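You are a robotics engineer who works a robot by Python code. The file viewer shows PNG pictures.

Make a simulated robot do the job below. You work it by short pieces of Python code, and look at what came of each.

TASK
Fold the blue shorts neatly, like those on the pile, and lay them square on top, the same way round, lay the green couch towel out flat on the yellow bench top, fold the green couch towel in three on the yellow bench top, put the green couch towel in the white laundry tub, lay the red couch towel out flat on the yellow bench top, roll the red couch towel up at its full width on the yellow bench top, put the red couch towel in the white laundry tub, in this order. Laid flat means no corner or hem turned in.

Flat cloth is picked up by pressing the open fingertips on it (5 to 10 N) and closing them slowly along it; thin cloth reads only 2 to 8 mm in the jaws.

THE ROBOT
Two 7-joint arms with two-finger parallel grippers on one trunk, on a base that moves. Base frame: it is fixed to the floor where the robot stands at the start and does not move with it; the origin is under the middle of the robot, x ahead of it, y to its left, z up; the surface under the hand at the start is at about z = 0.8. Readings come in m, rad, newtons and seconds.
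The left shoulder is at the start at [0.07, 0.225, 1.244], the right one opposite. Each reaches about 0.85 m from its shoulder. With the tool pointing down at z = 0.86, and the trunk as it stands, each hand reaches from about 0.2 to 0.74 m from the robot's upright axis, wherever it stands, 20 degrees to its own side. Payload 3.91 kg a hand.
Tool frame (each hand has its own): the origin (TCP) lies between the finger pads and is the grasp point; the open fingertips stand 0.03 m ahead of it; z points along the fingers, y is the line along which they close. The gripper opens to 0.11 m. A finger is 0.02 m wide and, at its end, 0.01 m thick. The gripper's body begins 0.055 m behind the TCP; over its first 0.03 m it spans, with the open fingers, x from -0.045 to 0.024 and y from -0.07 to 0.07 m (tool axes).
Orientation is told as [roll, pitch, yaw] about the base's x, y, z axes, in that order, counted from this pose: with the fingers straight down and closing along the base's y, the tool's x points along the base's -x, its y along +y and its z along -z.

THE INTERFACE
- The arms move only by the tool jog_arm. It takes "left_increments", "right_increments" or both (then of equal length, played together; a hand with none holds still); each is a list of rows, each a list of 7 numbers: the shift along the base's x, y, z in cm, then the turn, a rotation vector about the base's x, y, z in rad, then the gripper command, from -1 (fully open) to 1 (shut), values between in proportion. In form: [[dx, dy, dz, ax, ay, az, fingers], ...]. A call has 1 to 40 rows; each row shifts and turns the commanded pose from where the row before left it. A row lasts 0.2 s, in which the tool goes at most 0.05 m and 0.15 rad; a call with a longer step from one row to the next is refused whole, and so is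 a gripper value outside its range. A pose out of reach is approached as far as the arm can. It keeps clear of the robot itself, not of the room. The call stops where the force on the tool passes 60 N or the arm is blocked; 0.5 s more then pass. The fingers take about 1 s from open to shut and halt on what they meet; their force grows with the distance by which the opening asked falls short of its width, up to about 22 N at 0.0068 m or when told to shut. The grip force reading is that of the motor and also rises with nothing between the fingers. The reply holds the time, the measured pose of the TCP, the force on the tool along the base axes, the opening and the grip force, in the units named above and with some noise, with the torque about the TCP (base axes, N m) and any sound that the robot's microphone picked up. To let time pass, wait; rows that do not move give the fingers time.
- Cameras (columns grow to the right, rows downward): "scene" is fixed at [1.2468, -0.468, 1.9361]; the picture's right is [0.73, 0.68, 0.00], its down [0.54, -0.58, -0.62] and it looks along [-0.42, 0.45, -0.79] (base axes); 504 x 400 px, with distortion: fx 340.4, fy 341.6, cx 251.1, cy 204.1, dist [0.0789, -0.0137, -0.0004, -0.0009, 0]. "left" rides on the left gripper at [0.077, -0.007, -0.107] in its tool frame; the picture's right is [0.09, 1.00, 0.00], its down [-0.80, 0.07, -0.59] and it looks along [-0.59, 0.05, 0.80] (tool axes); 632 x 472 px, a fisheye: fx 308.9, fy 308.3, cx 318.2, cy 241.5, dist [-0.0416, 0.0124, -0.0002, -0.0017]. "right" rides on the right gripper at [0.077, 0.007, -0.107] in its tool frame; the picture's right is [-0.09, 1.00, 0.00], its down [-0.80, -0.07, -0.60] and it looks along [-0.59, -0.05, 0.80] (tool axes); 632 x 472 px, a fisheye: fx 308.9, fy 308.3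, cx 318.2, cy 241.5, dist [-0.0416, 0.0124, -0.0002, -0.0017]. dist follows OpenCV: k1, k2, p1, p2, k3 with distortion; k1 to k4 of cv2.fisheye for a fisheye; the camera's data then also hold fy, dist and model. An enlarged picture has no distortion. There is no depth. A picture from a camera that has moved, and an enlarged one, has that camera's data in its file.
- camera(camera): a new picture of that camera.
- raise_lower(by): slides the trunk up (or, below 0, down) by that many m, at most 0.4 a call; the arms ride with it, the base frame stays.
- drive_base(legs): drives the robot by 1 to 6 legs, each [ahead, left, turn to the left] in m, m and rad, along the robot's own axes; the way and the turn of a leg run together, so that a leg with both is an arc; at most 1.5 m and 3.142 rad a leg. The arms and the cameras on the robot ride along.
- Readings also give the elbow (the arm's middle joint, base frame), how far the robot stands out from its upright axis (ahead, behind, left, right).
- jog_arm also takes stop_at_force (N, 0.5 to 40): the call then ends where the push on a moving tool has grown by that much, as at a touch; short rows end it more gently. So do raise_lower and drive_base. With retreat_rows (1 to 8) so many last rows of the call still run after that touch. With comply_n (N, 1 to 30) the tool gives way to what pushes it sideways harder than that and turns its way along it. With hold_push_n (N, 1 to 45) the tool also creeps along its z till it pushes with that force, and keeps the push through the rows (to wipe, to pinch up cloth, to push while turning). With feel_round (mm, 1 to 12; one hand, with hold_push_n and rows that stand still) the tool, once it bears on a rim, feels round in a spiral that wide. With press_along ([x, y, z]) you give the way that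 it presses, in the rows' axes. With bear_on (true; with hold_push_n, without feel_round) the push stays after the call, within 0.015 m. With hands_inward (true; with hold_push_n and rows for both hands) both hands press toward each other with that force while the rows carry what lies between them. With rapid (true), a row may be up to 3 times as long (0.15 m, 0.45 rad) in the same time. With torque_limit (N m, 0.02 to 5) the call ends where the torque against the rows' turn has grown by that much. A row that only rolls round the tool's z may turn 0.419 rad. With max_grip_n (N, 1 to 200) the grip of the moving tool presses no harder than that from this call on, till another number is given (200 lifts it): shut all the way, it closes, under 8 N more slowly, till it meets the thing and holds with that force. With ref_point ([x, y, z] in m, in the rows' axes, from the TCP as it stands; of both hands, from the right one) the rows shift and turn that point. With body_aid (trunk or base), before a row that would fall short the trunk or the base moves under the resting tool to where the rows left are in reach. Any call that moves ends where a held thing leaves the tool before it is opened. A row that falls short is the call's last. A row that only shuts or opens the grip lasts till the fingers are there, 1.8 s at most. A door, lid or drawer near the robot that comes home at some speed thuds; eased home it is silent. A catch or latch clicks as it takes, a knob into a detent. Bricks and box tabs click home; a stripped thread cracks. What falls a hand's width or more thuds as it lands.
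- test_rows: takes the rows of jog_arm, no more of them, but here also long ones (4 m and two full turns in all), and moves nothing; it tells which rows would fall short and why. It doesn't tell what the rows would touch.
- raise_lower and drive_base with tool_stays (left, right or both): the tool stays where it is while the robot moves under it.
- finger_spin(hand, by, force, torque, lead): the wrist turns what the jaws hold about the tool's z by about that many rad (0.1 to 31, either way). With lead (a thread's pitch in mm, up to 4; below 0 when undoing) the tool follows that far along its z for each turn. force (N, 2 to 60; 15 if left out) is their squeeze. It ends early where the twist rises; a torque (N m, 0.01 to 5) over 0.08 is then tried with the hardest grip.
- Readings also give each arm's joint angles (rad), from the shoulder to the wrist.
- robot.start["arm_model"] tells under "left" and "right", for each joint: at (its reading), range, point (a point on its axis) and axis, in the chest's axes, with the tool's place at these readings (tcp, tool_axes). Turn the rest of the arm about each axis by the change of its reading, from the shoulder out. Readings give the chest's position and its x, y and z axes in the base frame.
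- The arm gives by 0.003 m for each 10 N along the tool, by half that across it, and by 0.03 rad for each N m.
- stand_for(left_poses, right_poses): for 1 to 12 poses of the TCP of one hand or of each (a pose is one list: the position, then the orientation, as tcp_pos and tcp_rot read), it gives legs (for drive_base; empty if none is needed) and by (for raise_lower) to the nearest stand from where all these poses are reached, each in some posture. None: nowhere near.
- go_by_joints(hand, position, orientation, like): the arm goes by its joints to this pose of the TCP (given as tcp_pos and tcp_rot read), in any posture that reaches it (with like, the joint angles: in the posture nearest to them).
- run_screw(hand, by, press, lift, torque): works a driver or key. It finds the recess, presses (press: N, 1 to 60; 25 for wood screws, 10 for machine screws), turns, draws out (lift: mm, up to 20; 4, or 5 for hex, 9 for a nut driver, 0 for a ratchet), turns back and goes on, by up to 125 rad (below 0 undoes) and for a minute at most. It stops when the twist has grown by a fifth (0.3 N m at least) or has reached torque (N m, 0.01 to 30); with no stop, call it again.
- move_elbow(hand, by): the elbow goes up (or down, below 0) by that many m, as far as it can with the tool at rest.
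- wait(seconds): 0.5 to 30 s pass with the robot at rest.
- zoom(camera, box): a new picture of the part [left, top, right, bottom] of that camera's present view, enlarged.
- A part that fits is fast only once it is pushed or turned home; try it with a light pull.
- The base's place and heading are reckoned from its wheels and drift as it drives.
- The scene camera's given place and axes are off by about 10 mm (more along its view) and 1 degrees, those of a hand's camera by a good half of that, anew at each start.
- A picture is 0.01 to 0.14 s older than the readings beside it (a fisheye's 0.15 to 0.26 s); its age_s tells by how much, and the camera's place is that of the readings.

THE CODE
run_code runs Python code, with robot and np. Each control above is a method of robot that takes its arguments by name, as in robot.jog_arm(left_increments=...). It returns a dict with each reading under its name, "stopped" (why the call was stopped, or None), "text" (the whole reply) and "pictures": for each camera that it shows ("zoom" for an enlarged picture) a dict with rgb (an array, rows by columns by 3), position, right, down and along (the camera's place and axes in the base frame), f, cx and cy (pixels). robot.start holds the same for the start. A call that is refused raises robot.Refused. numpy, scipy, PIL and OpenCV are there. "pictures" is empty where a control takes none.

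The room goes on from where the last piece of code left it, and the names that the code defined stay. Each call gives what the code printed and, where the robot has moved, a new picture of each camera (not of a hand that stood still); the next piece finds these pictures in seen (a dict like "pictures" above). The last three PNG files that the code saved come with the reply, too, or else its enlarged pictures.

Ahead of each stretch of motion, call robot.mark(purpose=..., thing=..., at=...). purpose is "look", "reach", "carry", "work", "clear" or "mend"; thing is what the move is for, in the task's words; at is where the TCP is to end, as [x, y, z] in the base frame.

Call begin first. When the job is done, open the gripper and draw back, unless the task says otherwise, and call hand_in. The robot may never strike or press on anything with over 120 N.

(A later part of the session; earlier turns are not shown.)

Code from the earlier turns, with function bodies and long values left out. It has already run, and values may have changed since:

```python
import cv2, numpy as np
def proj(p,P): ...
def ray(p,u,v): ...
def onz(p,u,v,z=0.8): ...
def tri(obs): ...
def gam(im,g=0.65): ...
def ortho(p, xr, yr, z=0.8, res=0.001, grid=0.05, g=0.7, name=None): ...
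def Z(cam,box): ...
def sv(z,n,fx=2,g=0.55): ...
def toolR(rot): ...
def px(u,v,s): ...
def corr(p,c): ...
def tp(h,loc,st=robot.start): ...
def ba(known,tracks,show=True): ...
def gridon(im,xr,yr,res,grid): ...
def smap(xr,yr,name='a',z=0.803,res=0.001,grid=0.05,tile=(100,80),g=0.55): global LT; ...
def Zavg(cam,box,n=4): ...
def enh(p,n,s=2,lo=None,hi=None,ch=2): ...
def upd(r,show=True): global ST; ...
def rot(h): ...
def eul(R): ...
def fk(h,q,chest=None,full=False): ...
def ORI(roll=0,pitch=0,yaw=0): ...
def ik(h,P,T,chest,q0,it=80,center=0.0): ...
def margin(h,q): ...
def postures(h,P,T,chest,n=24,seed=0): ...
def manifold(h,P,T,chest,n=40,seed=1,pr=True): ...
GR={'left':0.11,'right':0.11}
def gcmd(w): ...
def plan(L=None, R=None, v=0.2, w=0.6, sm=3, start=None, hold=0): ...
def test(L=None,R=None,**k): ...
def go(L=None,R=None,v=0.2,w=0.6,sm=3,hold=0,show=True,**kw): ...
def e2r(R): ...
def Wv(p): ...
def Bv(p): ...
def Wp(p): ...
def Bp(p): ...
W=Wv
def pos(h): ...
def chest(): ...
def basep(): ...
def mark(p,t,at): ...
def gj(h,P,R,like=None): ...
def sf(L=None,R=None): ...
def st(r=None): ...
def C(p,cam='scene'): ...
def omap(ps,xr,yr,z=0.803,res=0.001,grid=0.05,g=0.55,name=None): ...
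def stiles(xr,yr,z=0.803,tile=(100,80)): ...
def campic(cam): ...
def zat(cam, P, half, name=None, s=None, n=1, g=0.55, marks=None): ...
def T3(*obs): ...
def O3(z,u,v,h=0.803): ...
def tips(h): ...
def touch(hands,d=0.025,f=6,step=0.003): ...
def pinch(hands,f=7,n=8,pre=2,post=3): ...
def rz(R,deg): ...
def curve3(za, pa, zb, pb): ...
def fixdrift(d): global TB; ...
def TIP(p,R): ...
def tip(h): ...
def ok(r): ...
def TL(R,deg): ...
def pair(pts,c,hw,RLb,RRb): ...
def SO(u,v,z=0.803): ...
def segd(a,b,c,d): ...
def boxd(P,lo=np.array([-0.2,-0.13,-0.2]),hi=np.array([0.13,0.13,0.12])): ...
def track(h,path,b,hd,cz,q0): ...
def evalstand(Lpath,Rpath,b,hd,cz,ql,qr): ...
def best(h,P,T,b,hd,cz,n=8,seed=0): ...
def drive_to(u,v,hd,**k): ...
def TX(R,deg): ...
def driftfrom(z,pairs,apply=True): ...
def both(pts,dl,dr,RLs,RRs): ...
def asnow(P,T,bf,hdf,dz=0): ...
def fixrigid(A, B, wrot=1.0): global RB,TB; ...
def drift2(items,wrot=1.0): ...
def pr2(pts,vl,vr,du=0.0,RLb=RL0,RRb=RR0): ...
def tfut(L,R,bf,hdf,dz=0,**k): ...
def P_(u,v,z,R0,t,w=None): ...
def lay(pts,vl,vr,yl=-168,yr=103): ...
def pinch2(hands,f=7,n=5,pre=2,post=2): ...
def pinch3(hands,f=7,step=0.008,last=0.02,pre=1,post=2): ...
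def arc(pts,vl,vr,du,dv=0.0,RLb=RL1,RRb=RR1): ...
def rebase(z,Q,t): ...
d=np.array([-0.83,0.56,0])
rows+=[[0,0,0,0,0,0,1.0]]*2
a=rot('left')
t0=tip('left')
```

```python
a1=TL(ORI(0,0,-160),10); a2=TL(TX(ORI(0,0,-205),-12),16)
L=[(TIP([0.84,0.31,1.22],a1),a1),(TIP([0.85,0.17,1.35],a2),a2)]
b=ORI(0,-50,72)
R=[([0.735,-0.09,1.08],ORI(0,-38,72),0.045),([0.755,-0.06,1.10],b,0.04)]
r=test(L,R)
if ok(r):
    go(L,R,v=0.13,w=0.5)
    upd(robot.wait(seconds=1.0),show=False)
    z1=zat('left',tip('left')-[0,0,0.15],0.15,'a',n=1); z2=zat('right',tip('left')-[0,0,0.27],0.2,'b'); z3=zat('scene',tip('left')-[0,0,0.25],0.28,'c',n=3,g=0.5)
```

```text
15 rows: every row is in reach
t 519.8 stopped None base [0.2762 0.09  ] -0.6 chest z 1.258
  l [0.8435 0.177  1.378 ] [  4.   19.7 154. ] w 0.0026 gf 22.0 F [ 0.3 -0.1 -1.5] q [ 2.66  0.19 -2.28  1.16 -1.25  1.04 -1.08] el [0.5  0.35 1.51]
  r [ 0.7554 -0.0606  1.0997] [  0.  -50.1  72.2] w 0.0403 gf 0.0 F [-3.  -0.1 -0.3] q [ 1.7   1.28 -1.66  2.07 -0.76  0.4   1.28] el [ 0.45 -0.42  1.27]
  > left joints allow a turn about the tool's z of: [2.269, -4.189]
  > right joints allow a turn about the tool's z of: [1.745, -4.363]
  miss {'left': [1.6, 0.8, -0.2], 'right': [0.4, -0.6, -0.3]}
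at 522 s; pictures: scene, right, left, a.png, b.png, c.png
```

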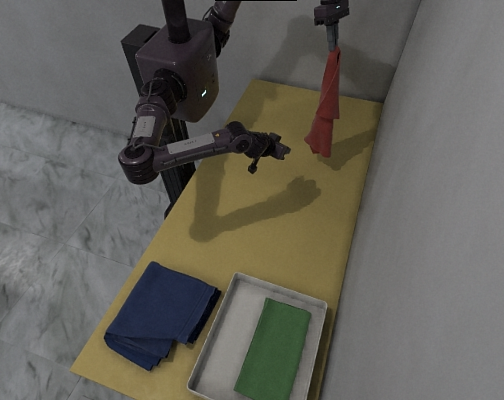

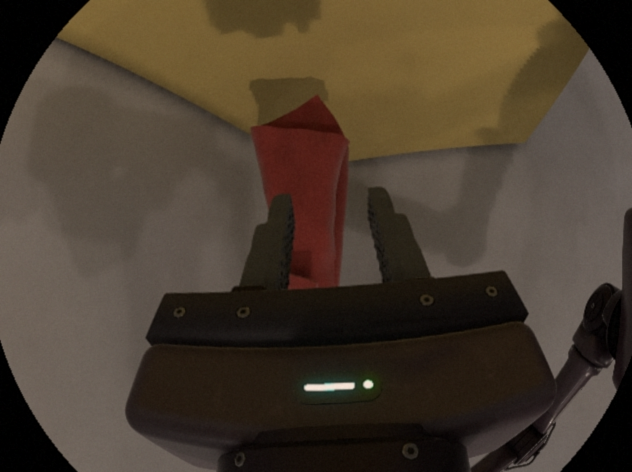

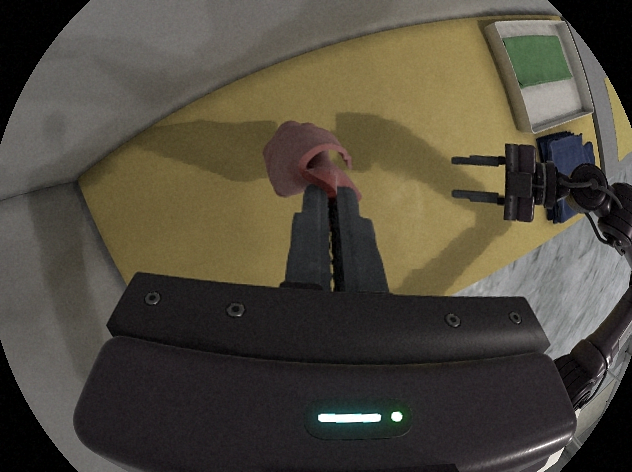

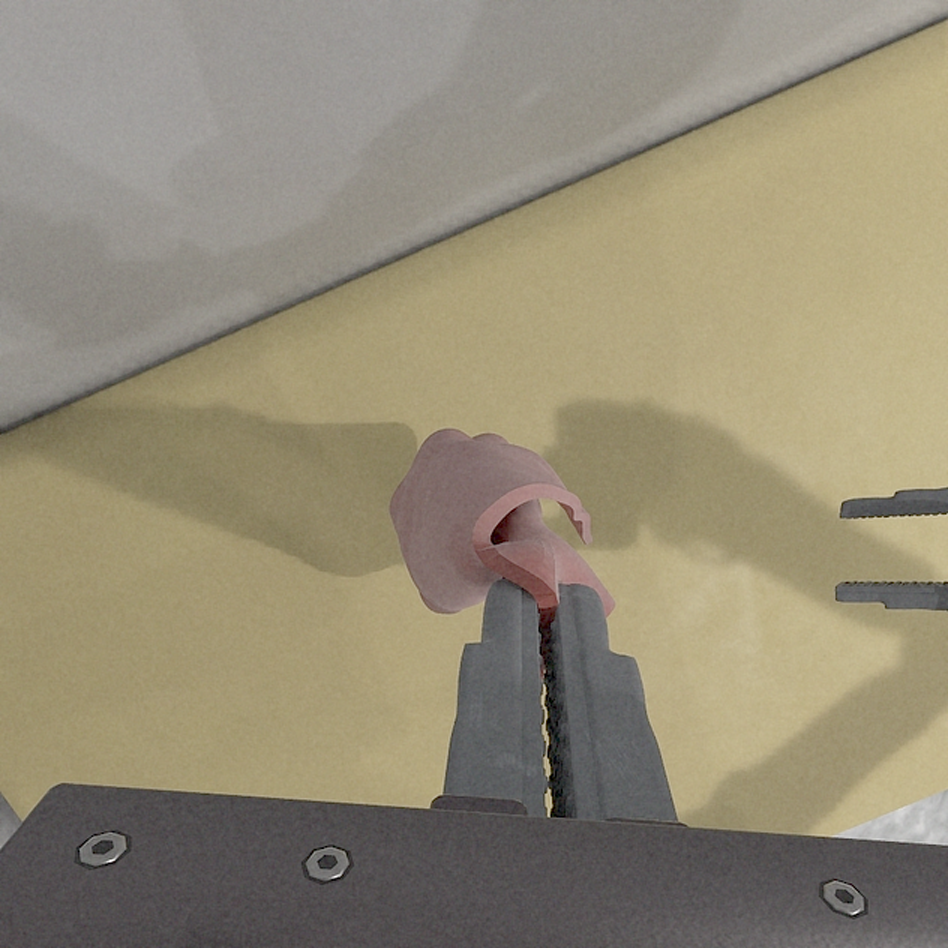

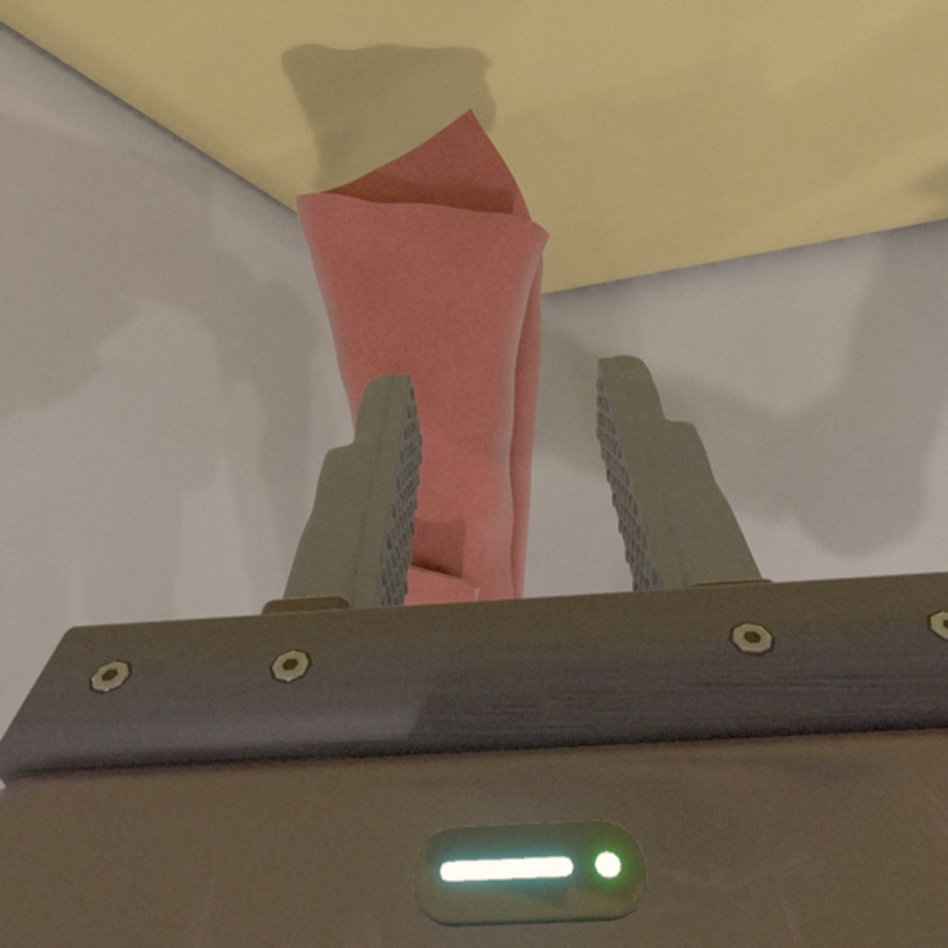

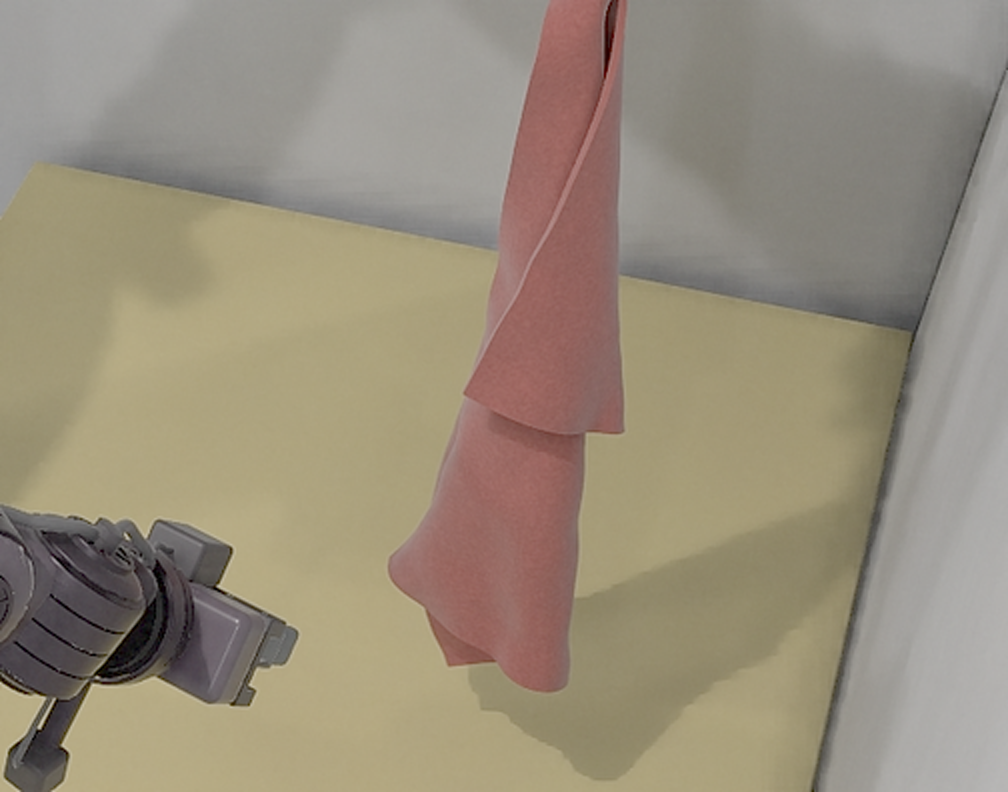

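```python
st()
```

```text
t 520.8 stopped None base [0.2762 0.09  ] -0.6 chest z 1.258
  l [0.8435 0.1768 1.378 ] [  4.   19.7 154. ] w 0.0026 gf 21.5 F [ 0.4 -0.2 -1.7] q [ 2.66  0.19 -2.27  1.16 -1.25  1.04 -1.08] el [0.5  0.35 1.51]
  r [ 0.7554 -0.0606  1.0998] [  0.  -50.1  72.2] w 0.0403 gf 0.0 F [-2.8 -0.  -0.1] q [ 1.7   1.28 -1.66  2.07 -0.76  0.4   1.28] el [ 0.45 -0.42  1.27]
at 522 s; pictures: none, as the robot has not moved
```

```python
Pc=np.array([0.84,0.14,1.08])
z1=zat('left',[0.85,0.14,1.1],0.2,'a',n=2)
z2=zat('right',Pc,0.16,'b',n=2)
z3=zat('scene',[0.85,0.15,1.10],0.27,'c',n=3)
print(z1['position'],z2['position'],z3['position'])
```

```text
[0.8828 0.1773 1.5012] [ 0.711 -0.195  1.108] [ 0.9758 -0.932   1.9536]
at 525 s; pictures: a.png, b.png, c.png
```

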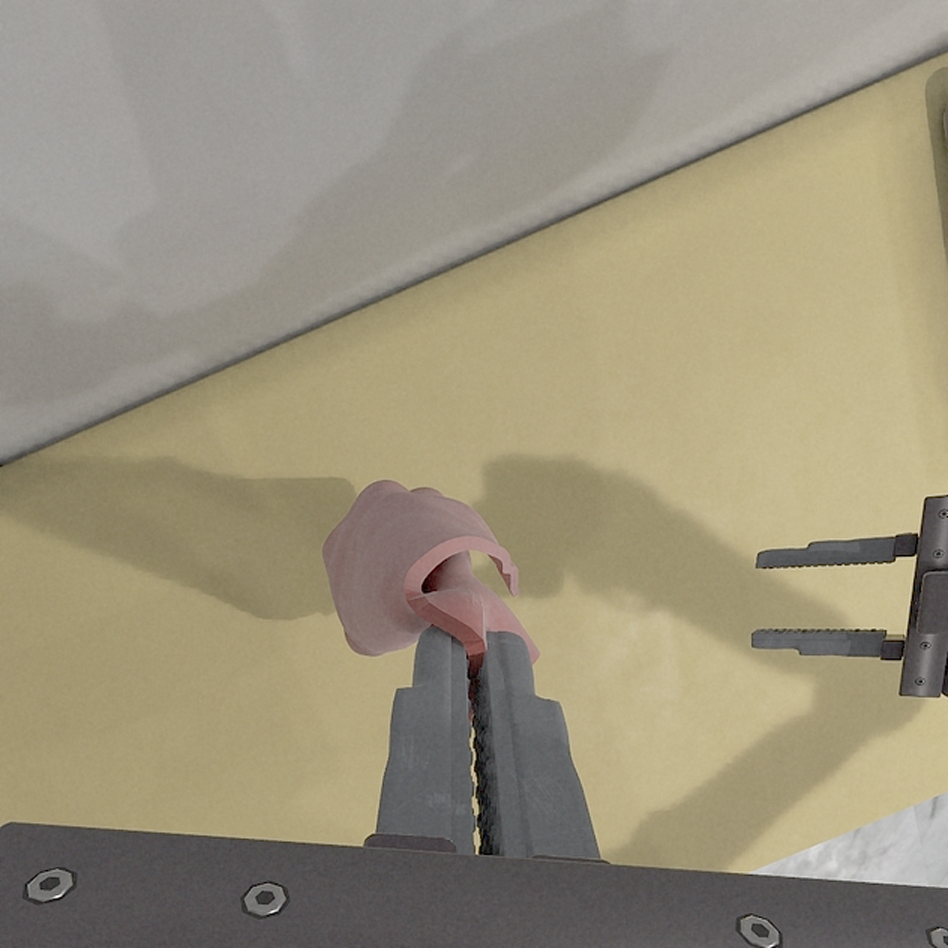

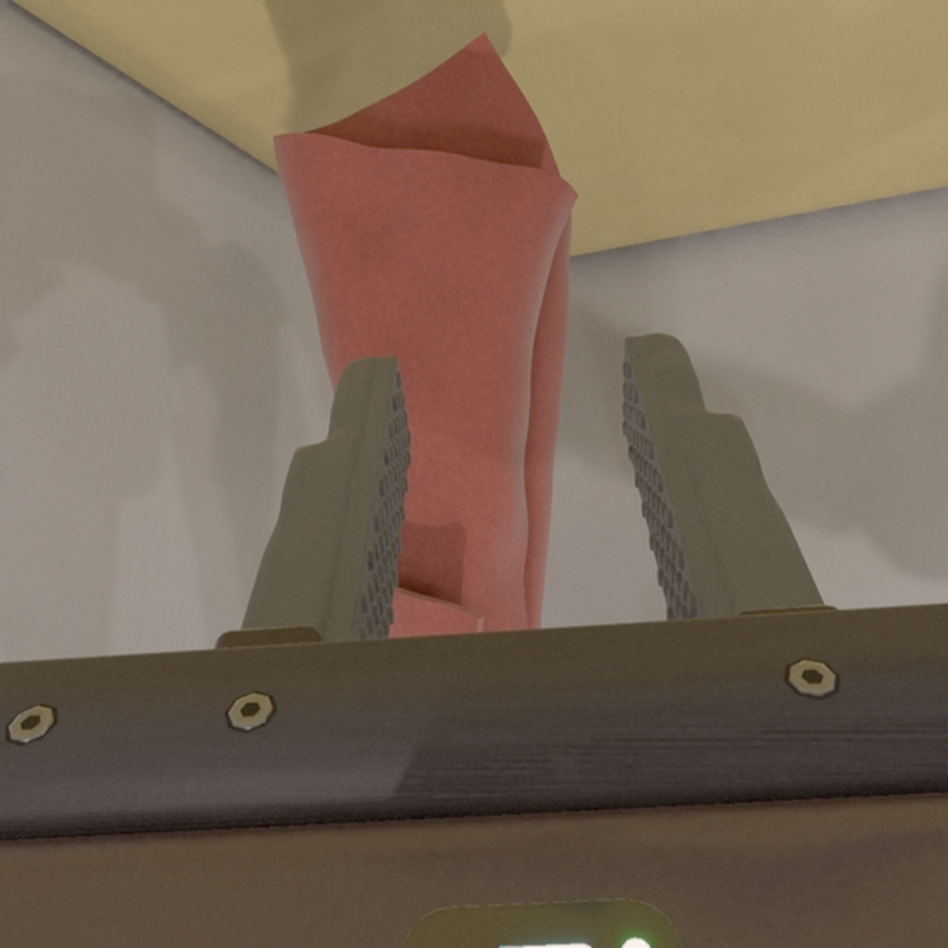

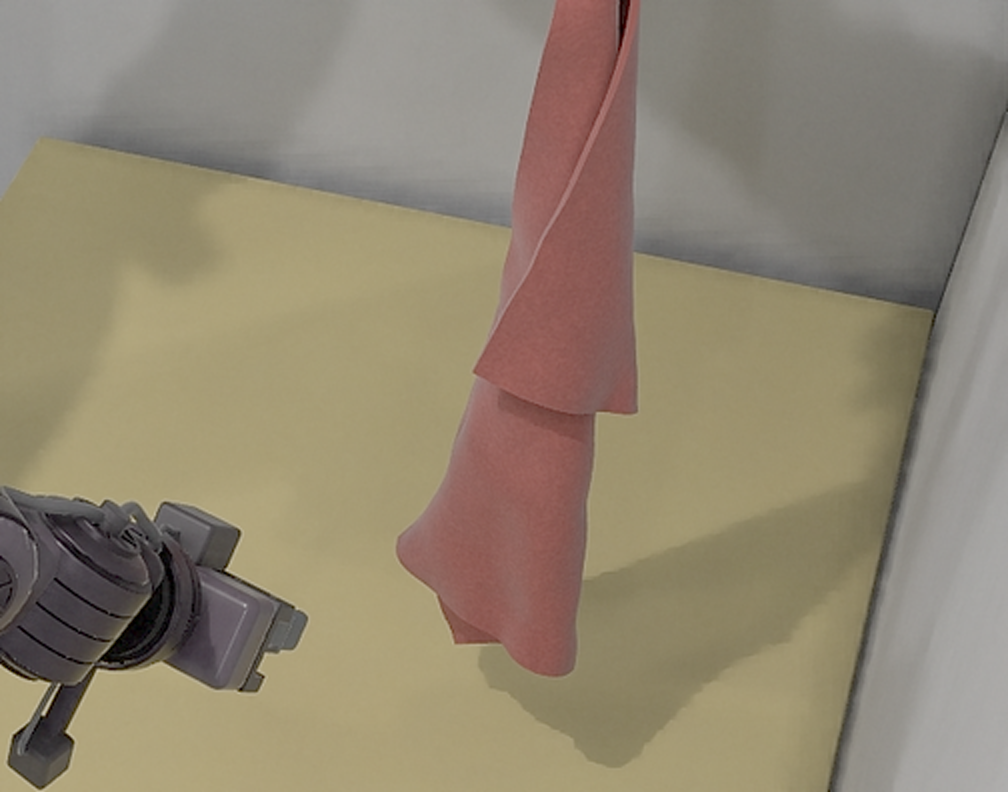

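```python
K=T3((z1,516,594),(z2,483,618),(z3,474,373))
K=T3((z1,516,594),(z2,483,618))
K=T3((z1,516,594),(z3,474,373))
print('short hem'); H1=curve3(z3,[(496,325),(540,240),(580,170),(610,85),(632,20)],z1,[(516,594),(510,568),(495,548),(470,541),(440,552),(415,570),(409,593),(420,612),(470,650)])
print('lower hem'); 
print(T3((z2,400,588),(z3,520,397)))
print(curve3(z2,[(400,588),(440,600),(470,612)],z3,[(474,373),(510,392),(560,410),(600,412),(637,412)]))
print('bottom',T3((z2,485,35),(z3,456,643)))
print(tip('left'))
za=zat('left',K,0.06,'a',n=2)
zc=zat('scene',K,0.12,'c',n=3)
```

```text
[0.833  0.1179 1.1332] miss mm [0.2 0.7 0.6]
[0.8326 0.1178 1.1333] miss mm [0.4 0.4]
[0.8333 0.1176 1.1333] miss mm [0.3 0.3]
short hem
(496, 325) [436. 624.] [0.8347 0.1653 1.1306] 0.0
(540, 240) [511. 571.] [0.8539 0.1294 1.2139] 0.1
(580, 170) [410. 595.] [0.8626 0.1738 1.2285] 0.1
(610, 85) [411. 585.] [0.8693 0.1728 1.2788] 0.1
(632, 20) [476. 543.] [0.8753 0.1539 1.3255] 0.0
lower hem
[0.8625 0.1173 1.1219] miss mm [3. 3.]
[0.8625 0.1173 1.1219]
(400, 588) [534. 401.] [0.8675 0.1219 1.1205] 0.0
(440, 600) [503. 388.] [0.8501 0.1198 1.1258] 0.1
(470, 612) [481. 377.] [0.8376 0.1188 1.1309] 0.0
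[[0.8675 0.1219 1.1205]
 [0.8501 0.1198 1.1258]
 [0.8376 0.1188 1.1309]]
[0.8399 0.1945 0.8642] miss mm [1.9 1.9]
bottom [0.8399 0.1945 0.8642]
[0.8517 0.1705 1.3498]
at 525 s; pictures: a.png, c.png
```

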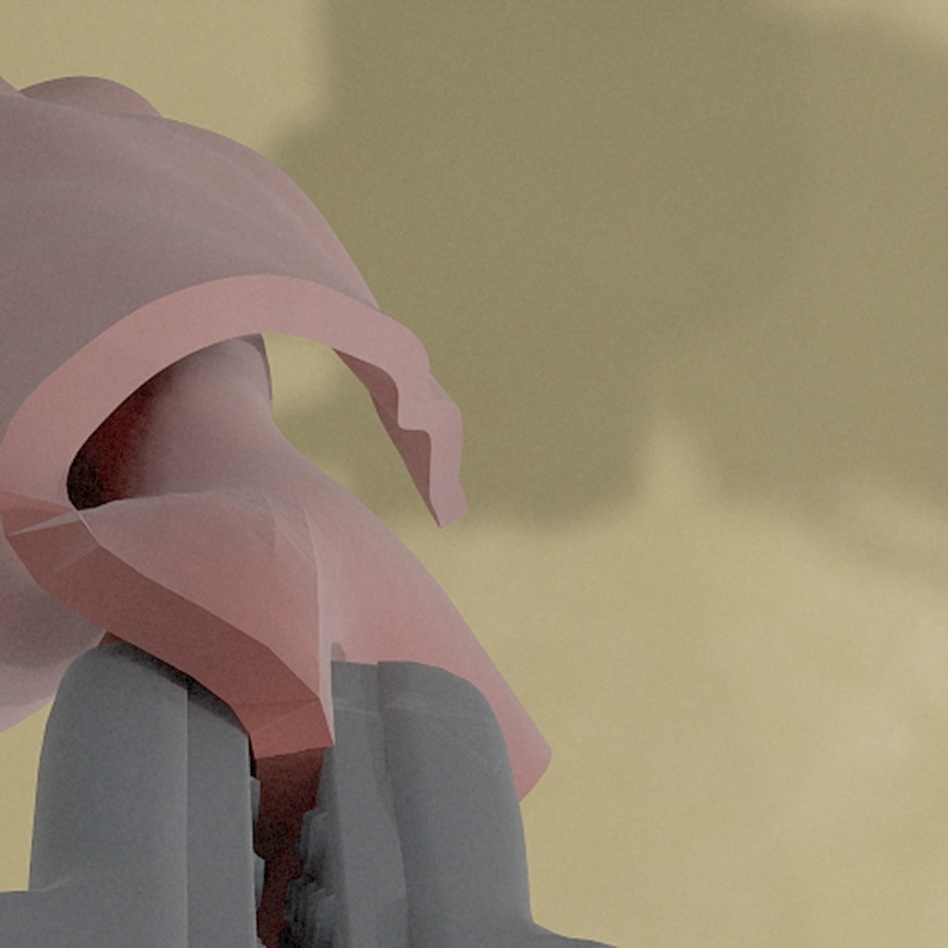

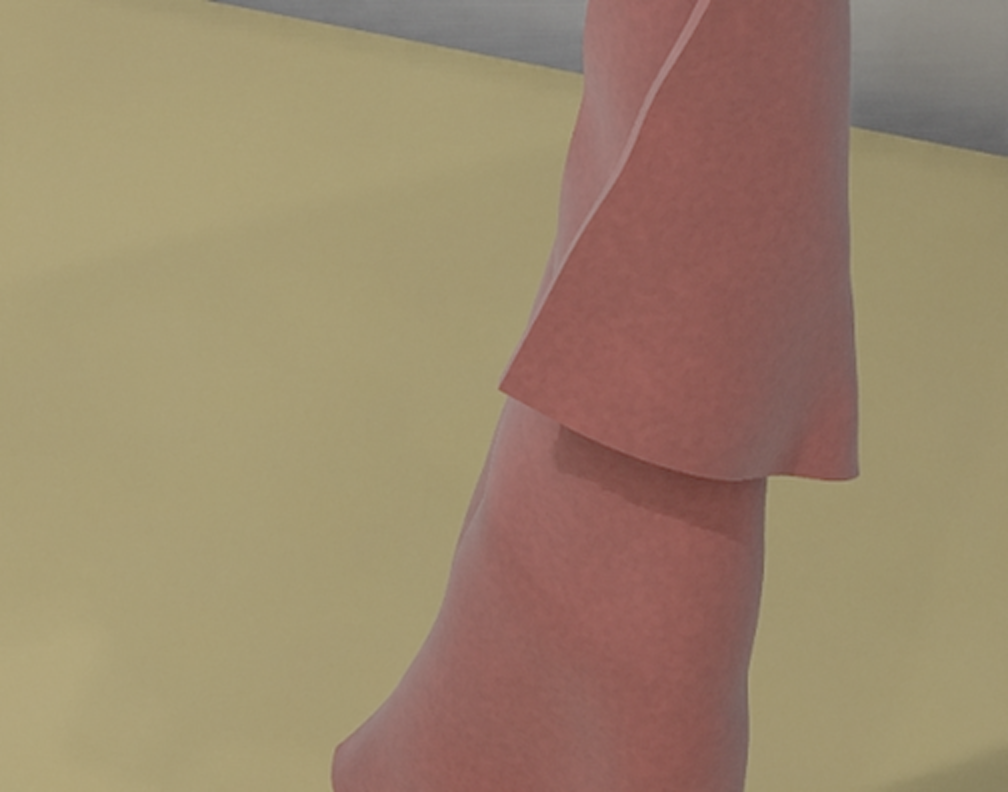

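```python
for p in [(270,400),(290,450),(350,495),(400,565),(480,660),(550,750)]: print('cone bound',p,O3(za,*p,1.14))
for p in [(443,525),(466,512)]: print('K',O3(za,*p,1.133))
for p in [(380,420),(340,355)]: print('inner low hem',O3(za,*p,1.122))
K=np.array([0.833,0.118,1.133])
zz=np.array([0.94,0.13,-0.32]); zz/=np.linalg.norm(zz)
hs=np.array([0.25,0.11,0.96]); yy=np.cross(hs,zz); yy/=np.linalg.norm(yy); xx=np.cross(yy,zz)
Rg=np.stack([xx,yy,zz],1); print(Rg,eul(Rg))
G=K+0.03*zz-0.015*xx-0.004*yy
pre=TIP(G-0.055*zz,Rg); gr=TIP(G,Rg)
r=test(None,[(pre+np.array([-0.01,-0.04,0]),Rg,0.026),(pre,Rg,0.026),(gr,Rg,0.026)])
RF=TL(ORI(0,-12,92),25); LF=TL(ORI(0,0,-270),25)
r=test([(pos('left'),rot('left'))]*2+[(TIP([0.85,0.17,1.33],LF),LF)],[(pre,Rg,0.026),(gr,Rg,0.026),(TIP([0.85,-0.04,1.31],RF),RF)])
```

```text
cone bound (270, 400) [0.8569 0.1364 1.14  ]
cone bound (290, 450) [0.8499 0.1363 1.14  ]
cone bound (350, 495) [0.8413 0.1309 1.14  ]
cone bound (400, 565) [0.8301 0.128  1.14  ]
cone bound (480, 660) [0.8138 0.1223 1.14  ]
cone bound (550, 750) [0.7983 0.1176 1.14  ]
K [0.8318 0.1196 1.133 ]
K [0.8322 0.116  1.133 ]
inner low hem [0.8471 0.121  1.122 ]
inner low hem [0.8574 0.1231 1.122 ]
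[[-0.3054 -0.1603  0.9386]
 [-0.1179  0.9845  0.1298]
 [-0.9449 -0.0711 -0.3195]] [-12.5362 -70.8925  21.116 ]
14 rows: right hand would fall short: row 11 (row 11: joint 5, 7 at its end (1 is at the shoulder); short by 0.016 m and 0.052 rad; another posture of the arm reaches the last pose; with body_aid the robot looks for a place from which the rows are in reach)
26 rows: every row is in reach
at 525 s; pictures: scene
```

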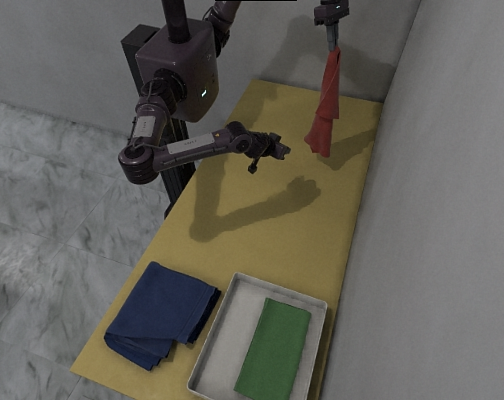

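```python
r=test(None,[(pre,Rg,0.026),(gr,Rg,0.026)])
if ok(r):
    mark('reach','red couch towel, second corner',gr)
    go(R=[(pre,Rg,0.026)],v=0.15,w=0.6,hold=2)
    za=zat('left',K,0.07,'a',n=2,marks=tips('right')+[G])
    zb=zat('right',K,0.07,'b',n=2,marks=tips('right')+[G,K])
    zc=zat('scene',K,0.12,'c',n=3)
```

```text
13 rows: every row is in reach
t 527.8 stopped None base [0.2761 0.09  ] -0.6 chest z 1.2584
  l [0.8426 0.1779 1.3783] [  4.1  19.7 154. ] w 0.0026 gf 21.8 F [ 0.5  0.8 -1.2] q [ 2.66  0.2  -2.27  1.16 -1.25  1.04 -1.07] el [0.5  0.36 1.52]
  r [0.7866 0.0979 1.1613] [-12.7 -69.5  25.6] w 0.0273 gf 0.1 F [-3.2  0.7 -0.6] q [ 1.78  0.36 -1.6   2.14 -1.48 -1.04  3.03] el [ 0.63 -0.23  1.32]
  > right hand out of reach, approached as far as the arm can: row 11 (row 11: joint 5, 7 at its end (1 is at the shoulder); short by 0.006 m and 0.035 rad)
  > right joints allow a turn about the tool's z of: [0.0, -5.585]
  miss {'right': [-0.0, -10.8, -3.7]}
at 529 s; pictures: scene, right, a.png, b.png, c.png
```

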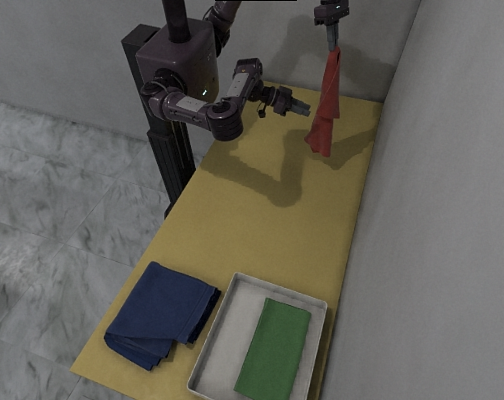

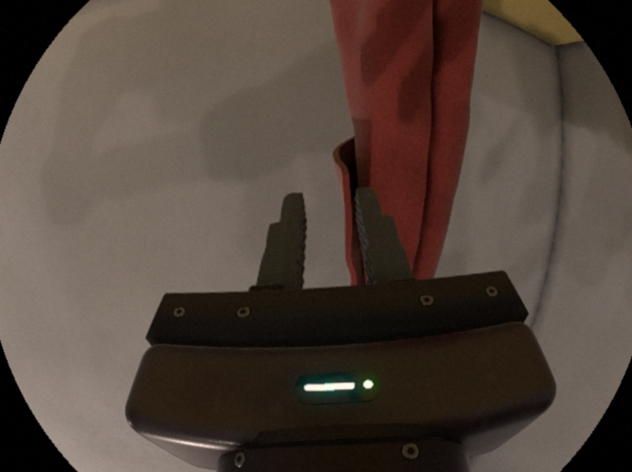

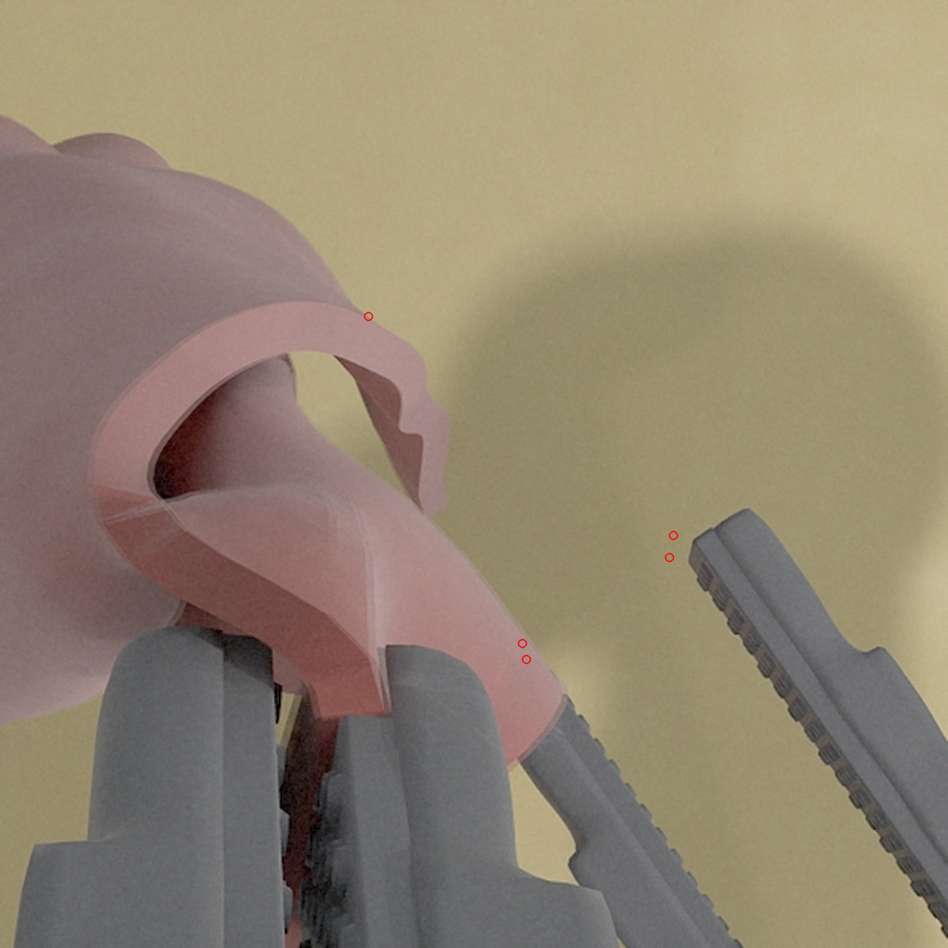

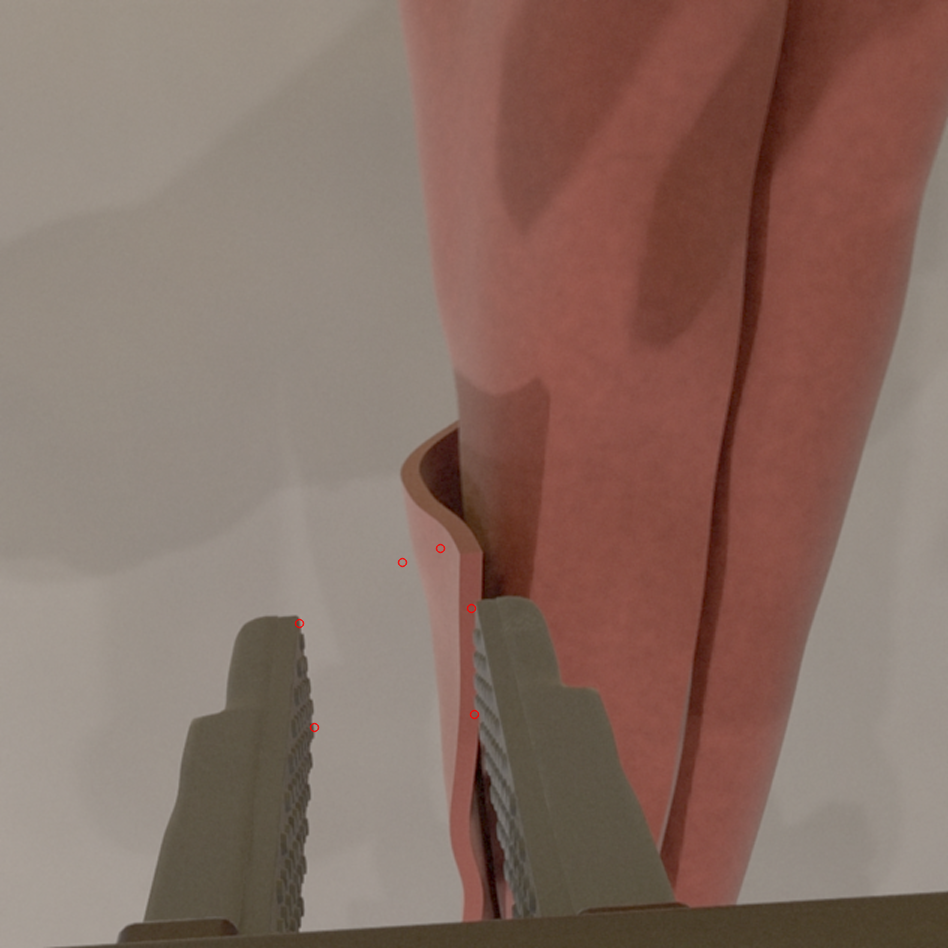

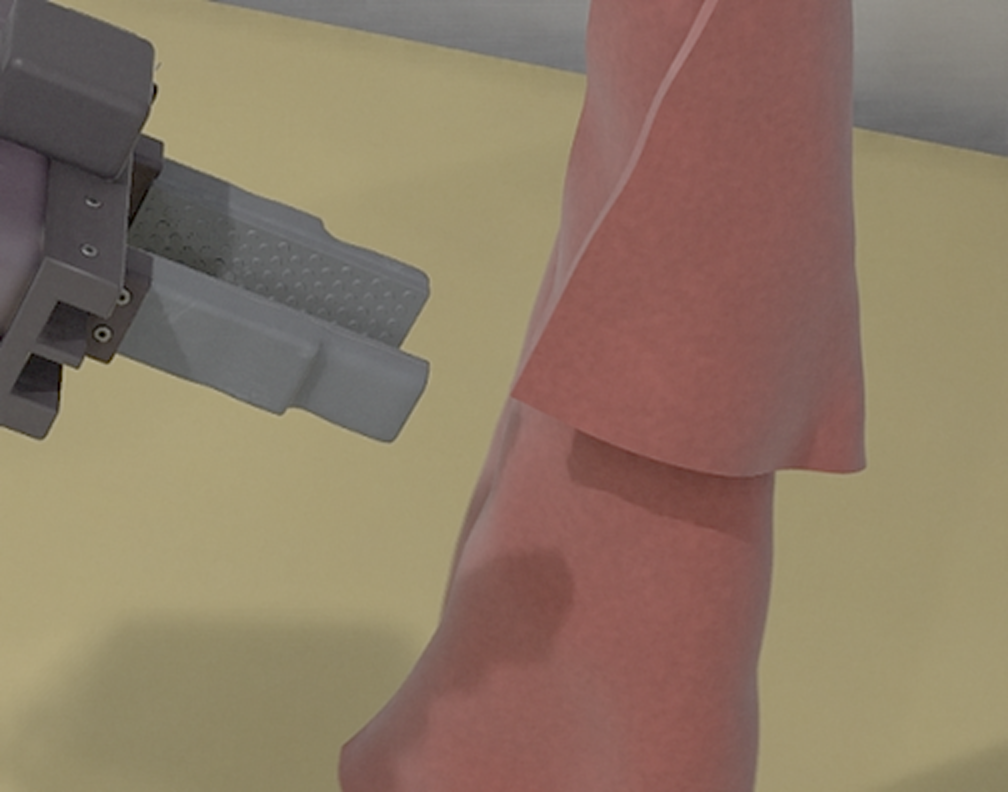

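```python
za=zat('left',K,0.07,'a',n=1,marks=tips('right'))
zb=zat('right',K,0.07,'b',n=1,marks=tips('right'))
zc=zat('scene',K,0.12,'c',n=2,marks=tips('right'))
K2=T3((za,438,512),(zb,470,553),(zc,512,397))
K2=T3((zb,470,553),(zc,512,397))
Rr=rot('right'); print('in tool',Rr.T@(K2-tip('right')))
H=curve3(zb,[(462,530),(440,510),(420,490),(411,470),(425,445),(450,430)],zc,[(512,397),(570,425),(640,455),(710,473),(770,473),(865,470)])
print((H-tip('right'))@Rr)
H2=curve3(zc,[(540,340),(575,265),(620,190)],zb,[(470,553),(470,650),(468,750),(460,830),(468,900)])
print((H2-tip('right'))@Rr)
print(robot.start['arm_model']['right'])
```

```text
[0.8347 0.1213 1.1322] miss mm [1.4 3.3 3. ]
[0.8354 0.1226 1.1318] miss mm [3. 3.]
in tool [0.0085 0.0147 0.0299]
(462, 530) [512. 397.] [0.8358 0.1225 1.1293] 0.9
(440, 510) [541. 411.] [0.8439 0.1213 1.1267] 0.0
(420, 490) [594. 435.] [0.8578 0.1212 1.1231] 0.1
(411, 470) [638. 454.] [0.8692 0.1225 1.1192] 0.0
(425, 445) [797. 472.] [0.9073 0.1365 1.1131] 0.0
(450, 430) [853. 470.] [0.9199 0.1468 1.1091] 0.0
[[ 0.0107  0.0147  0.0311]
 [ 0.0108  0.0119  0.0391]
 [ 0.0098  0.0088  0.0531]
 [ 0.0096  0.0077  0.0652]
 [ 0.0012  0.0127  0.105 ]
 [-0.0006  0.02    0.1201]]
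(540, 340) [470. 602.] [0.8399 0.1262 1.1437] 0.0
(575, 265) [469. 708.] [0.8449 0.1282 1.1656] 0.1
(620, 190) [463. 802.] [0.8522 0.1296 1.1881] 0.1
[[-0.0046  0.0163  0.0306]
 [-0.0271  0.0153  0.0281]
 [-0.0506  0.0132  0.0274]]
{'at': [2.64278, -0.15725, -2.33839, 1.66696, -0.45134, 0.96203, -2.73685], 'range': [[-1.15192, 2.96706], [-0.40143, 2.56563], [-2.56563, 2.56563], [0.03491, 2.51327], [-1.46608, 1.46608], [-2.00713, 2.00713], [-3.00197, 3.00197]], 'point': [[0.066, -0.1578, 0.0], [0.066, -0.2278, -0.0001], [0.1083, -0.2139, 0.0781], [0.2181, -0.1672, 0.2521], [0.3737, 0.0349, 0.1234], [0.4305, 0.0593, 0.0809], [0.4308, 0.0595, 0.0259]], 'axis': [[0.0, -1.0, -0.0023], [0.8797, 0.0011, -0.4756], [0.4697, 0.1547, 0.8692], [-0.6847, 0.6853, 0.2481], [0.5211, 0.2223, 0.824], [-0.3939, 0.9191, 0.0011], [0.0055, 0.0035, -1.0]], 'slides': [False, False, False, False, False, False, False], 'tcp': [0.4316, 0.06, -0.1091], 'tool_axes': [[-1.0, -0.0002, -0.0055], [-0.0002, 1.0, 0.0035], [0.0055, 0.0035, -1.0]]}
at 530 s; pictures: a.png, b.png, c.png
```

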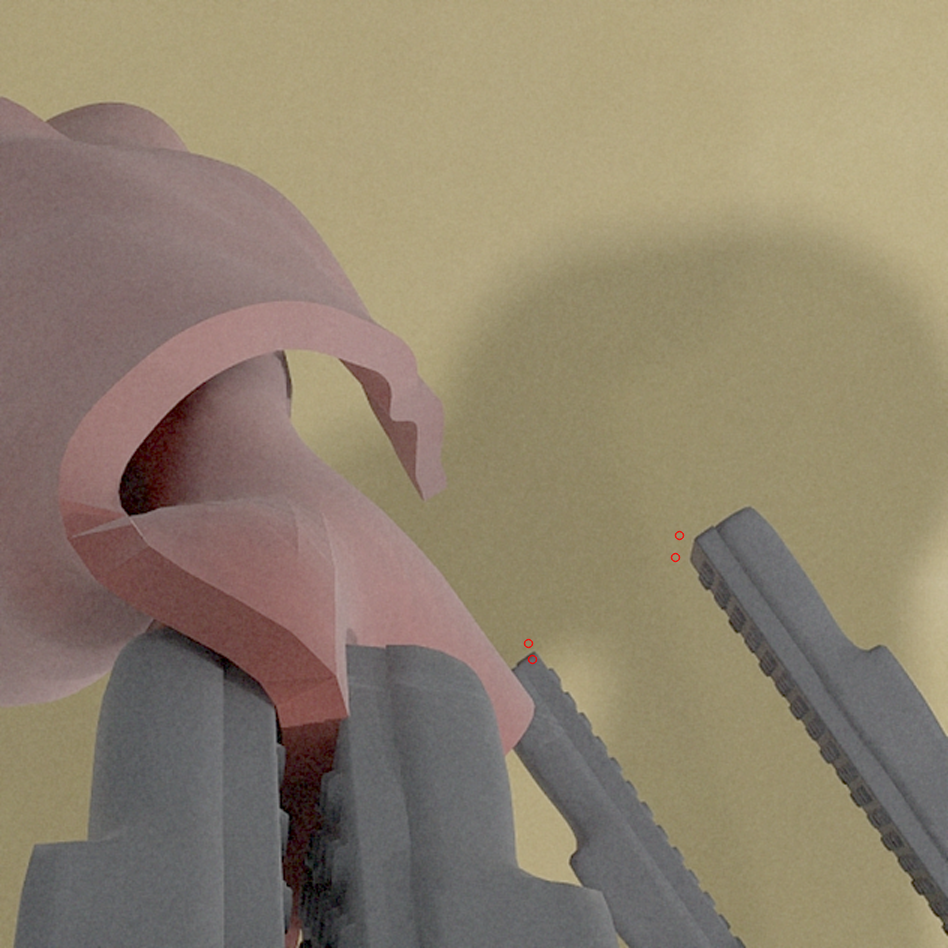

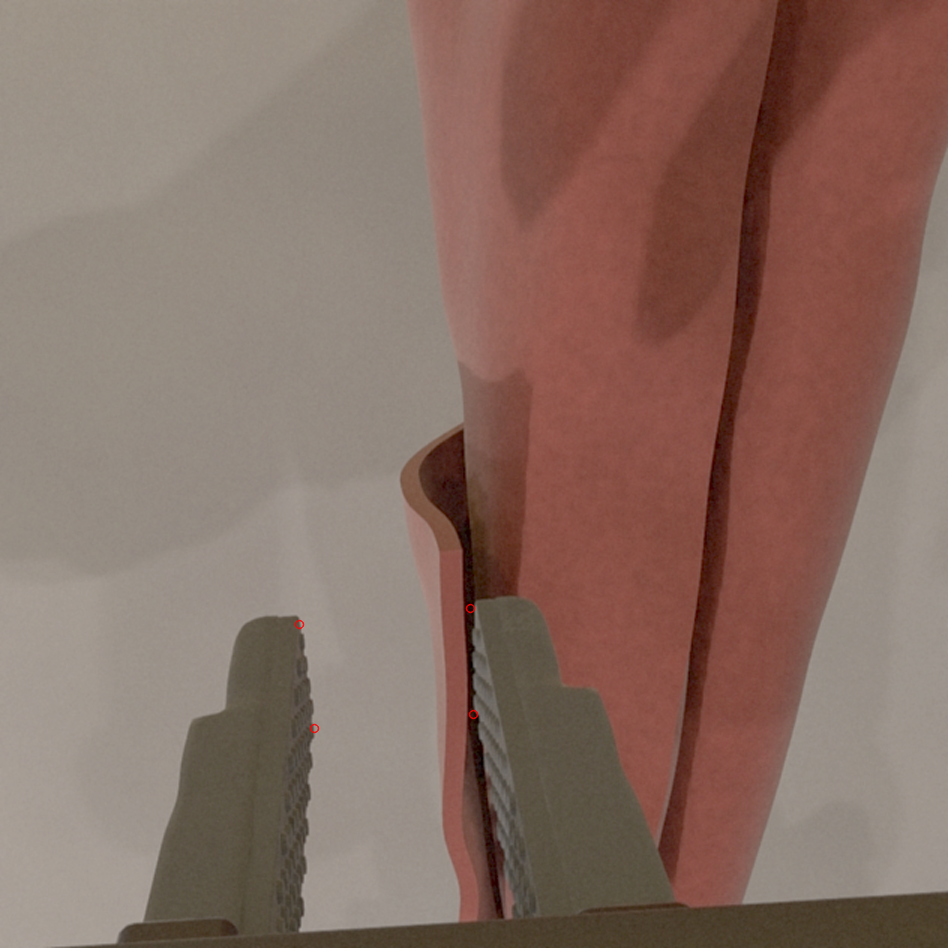

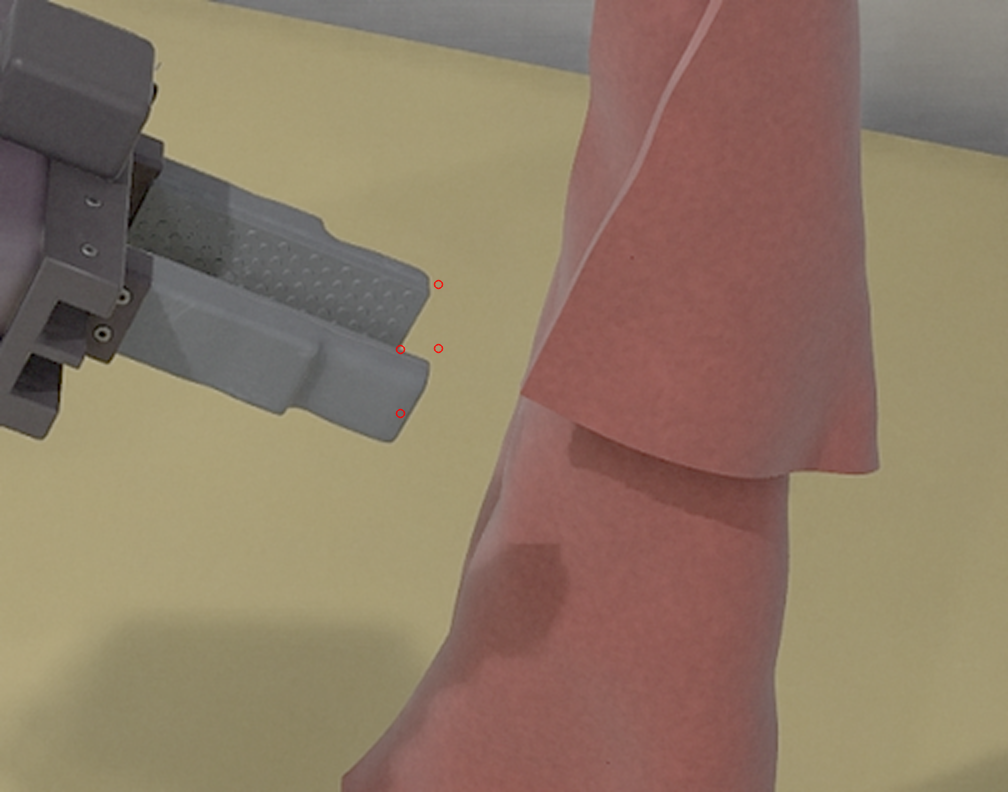

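```python
Rr=rot('right'); Rl=rot('left')
p1=pos('right')+Rr@np.array([-0.006,0.0,0.024])
l1=pos('left')+np.array([0.001,-0.008,0])
r=test([(l1,Rl)],[(p1,Rr,0.027)]); r=test(None,[(p1,Rr,0.027),(p1+0.035*Rr[:,2],Rr,0.027)])
mark('reach','red couch towel, second corner',p1+0.035*Rr[:,2])
go(L=[(l1,Rl)],R=[(p1,Rr,0.027)],v=0.02,hold=3)
za=zat('left',K,0.07,'a',n=1,marks=tips('right'))
zb=zat('right',K,0.07,'b',n=1,marks=tips('right'))
zc=zat('scene',K,0.12,'c',n=2,marks=tips('right'))
```

```text
3 rows: every row is in reach
4 rows: every row is in reach
t 533.7 stopped None base [0.2762 0.09  ] -0.6 chest z 1.2584
  l [0.8438 0.1691 1.3783] [  4.1  19.7 154. ] w 0.0026 gf 22.1 F [ 0.9  0.7 -1.3] q [ 2.65  0.18 -2.26  1.14 -1.25  1.04 -1.06] el [0.5  0.35 1.51]
  r [0.8097 0.1034 1.1581] [-12.6 -69.4  25.6] w 0.0273 gf 0.1 F [-1.5 -0.8 -0.7] q [ 1.79  0.39 -1.64  2.08 -1.29 -1.03  2.85] el [ 0.62 -0.23  1.32]
  > left_mean force: [0.62, 1.07, -1.35]
  > right_mean force: [-0.67, -1.51, -1.11]
  > left joints allow a turn about the tool's z of: [2.269, -4.189]
  > right joints allow a turn about the tool's z of: [3.84, -4.363]
  miss {'left': [0.2, -0.7, 0.0], 'right': [-0.8, -0.1, -0.6]}
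at 534 s; pictures: scene, right, left, a.png, b.png, c.png
```

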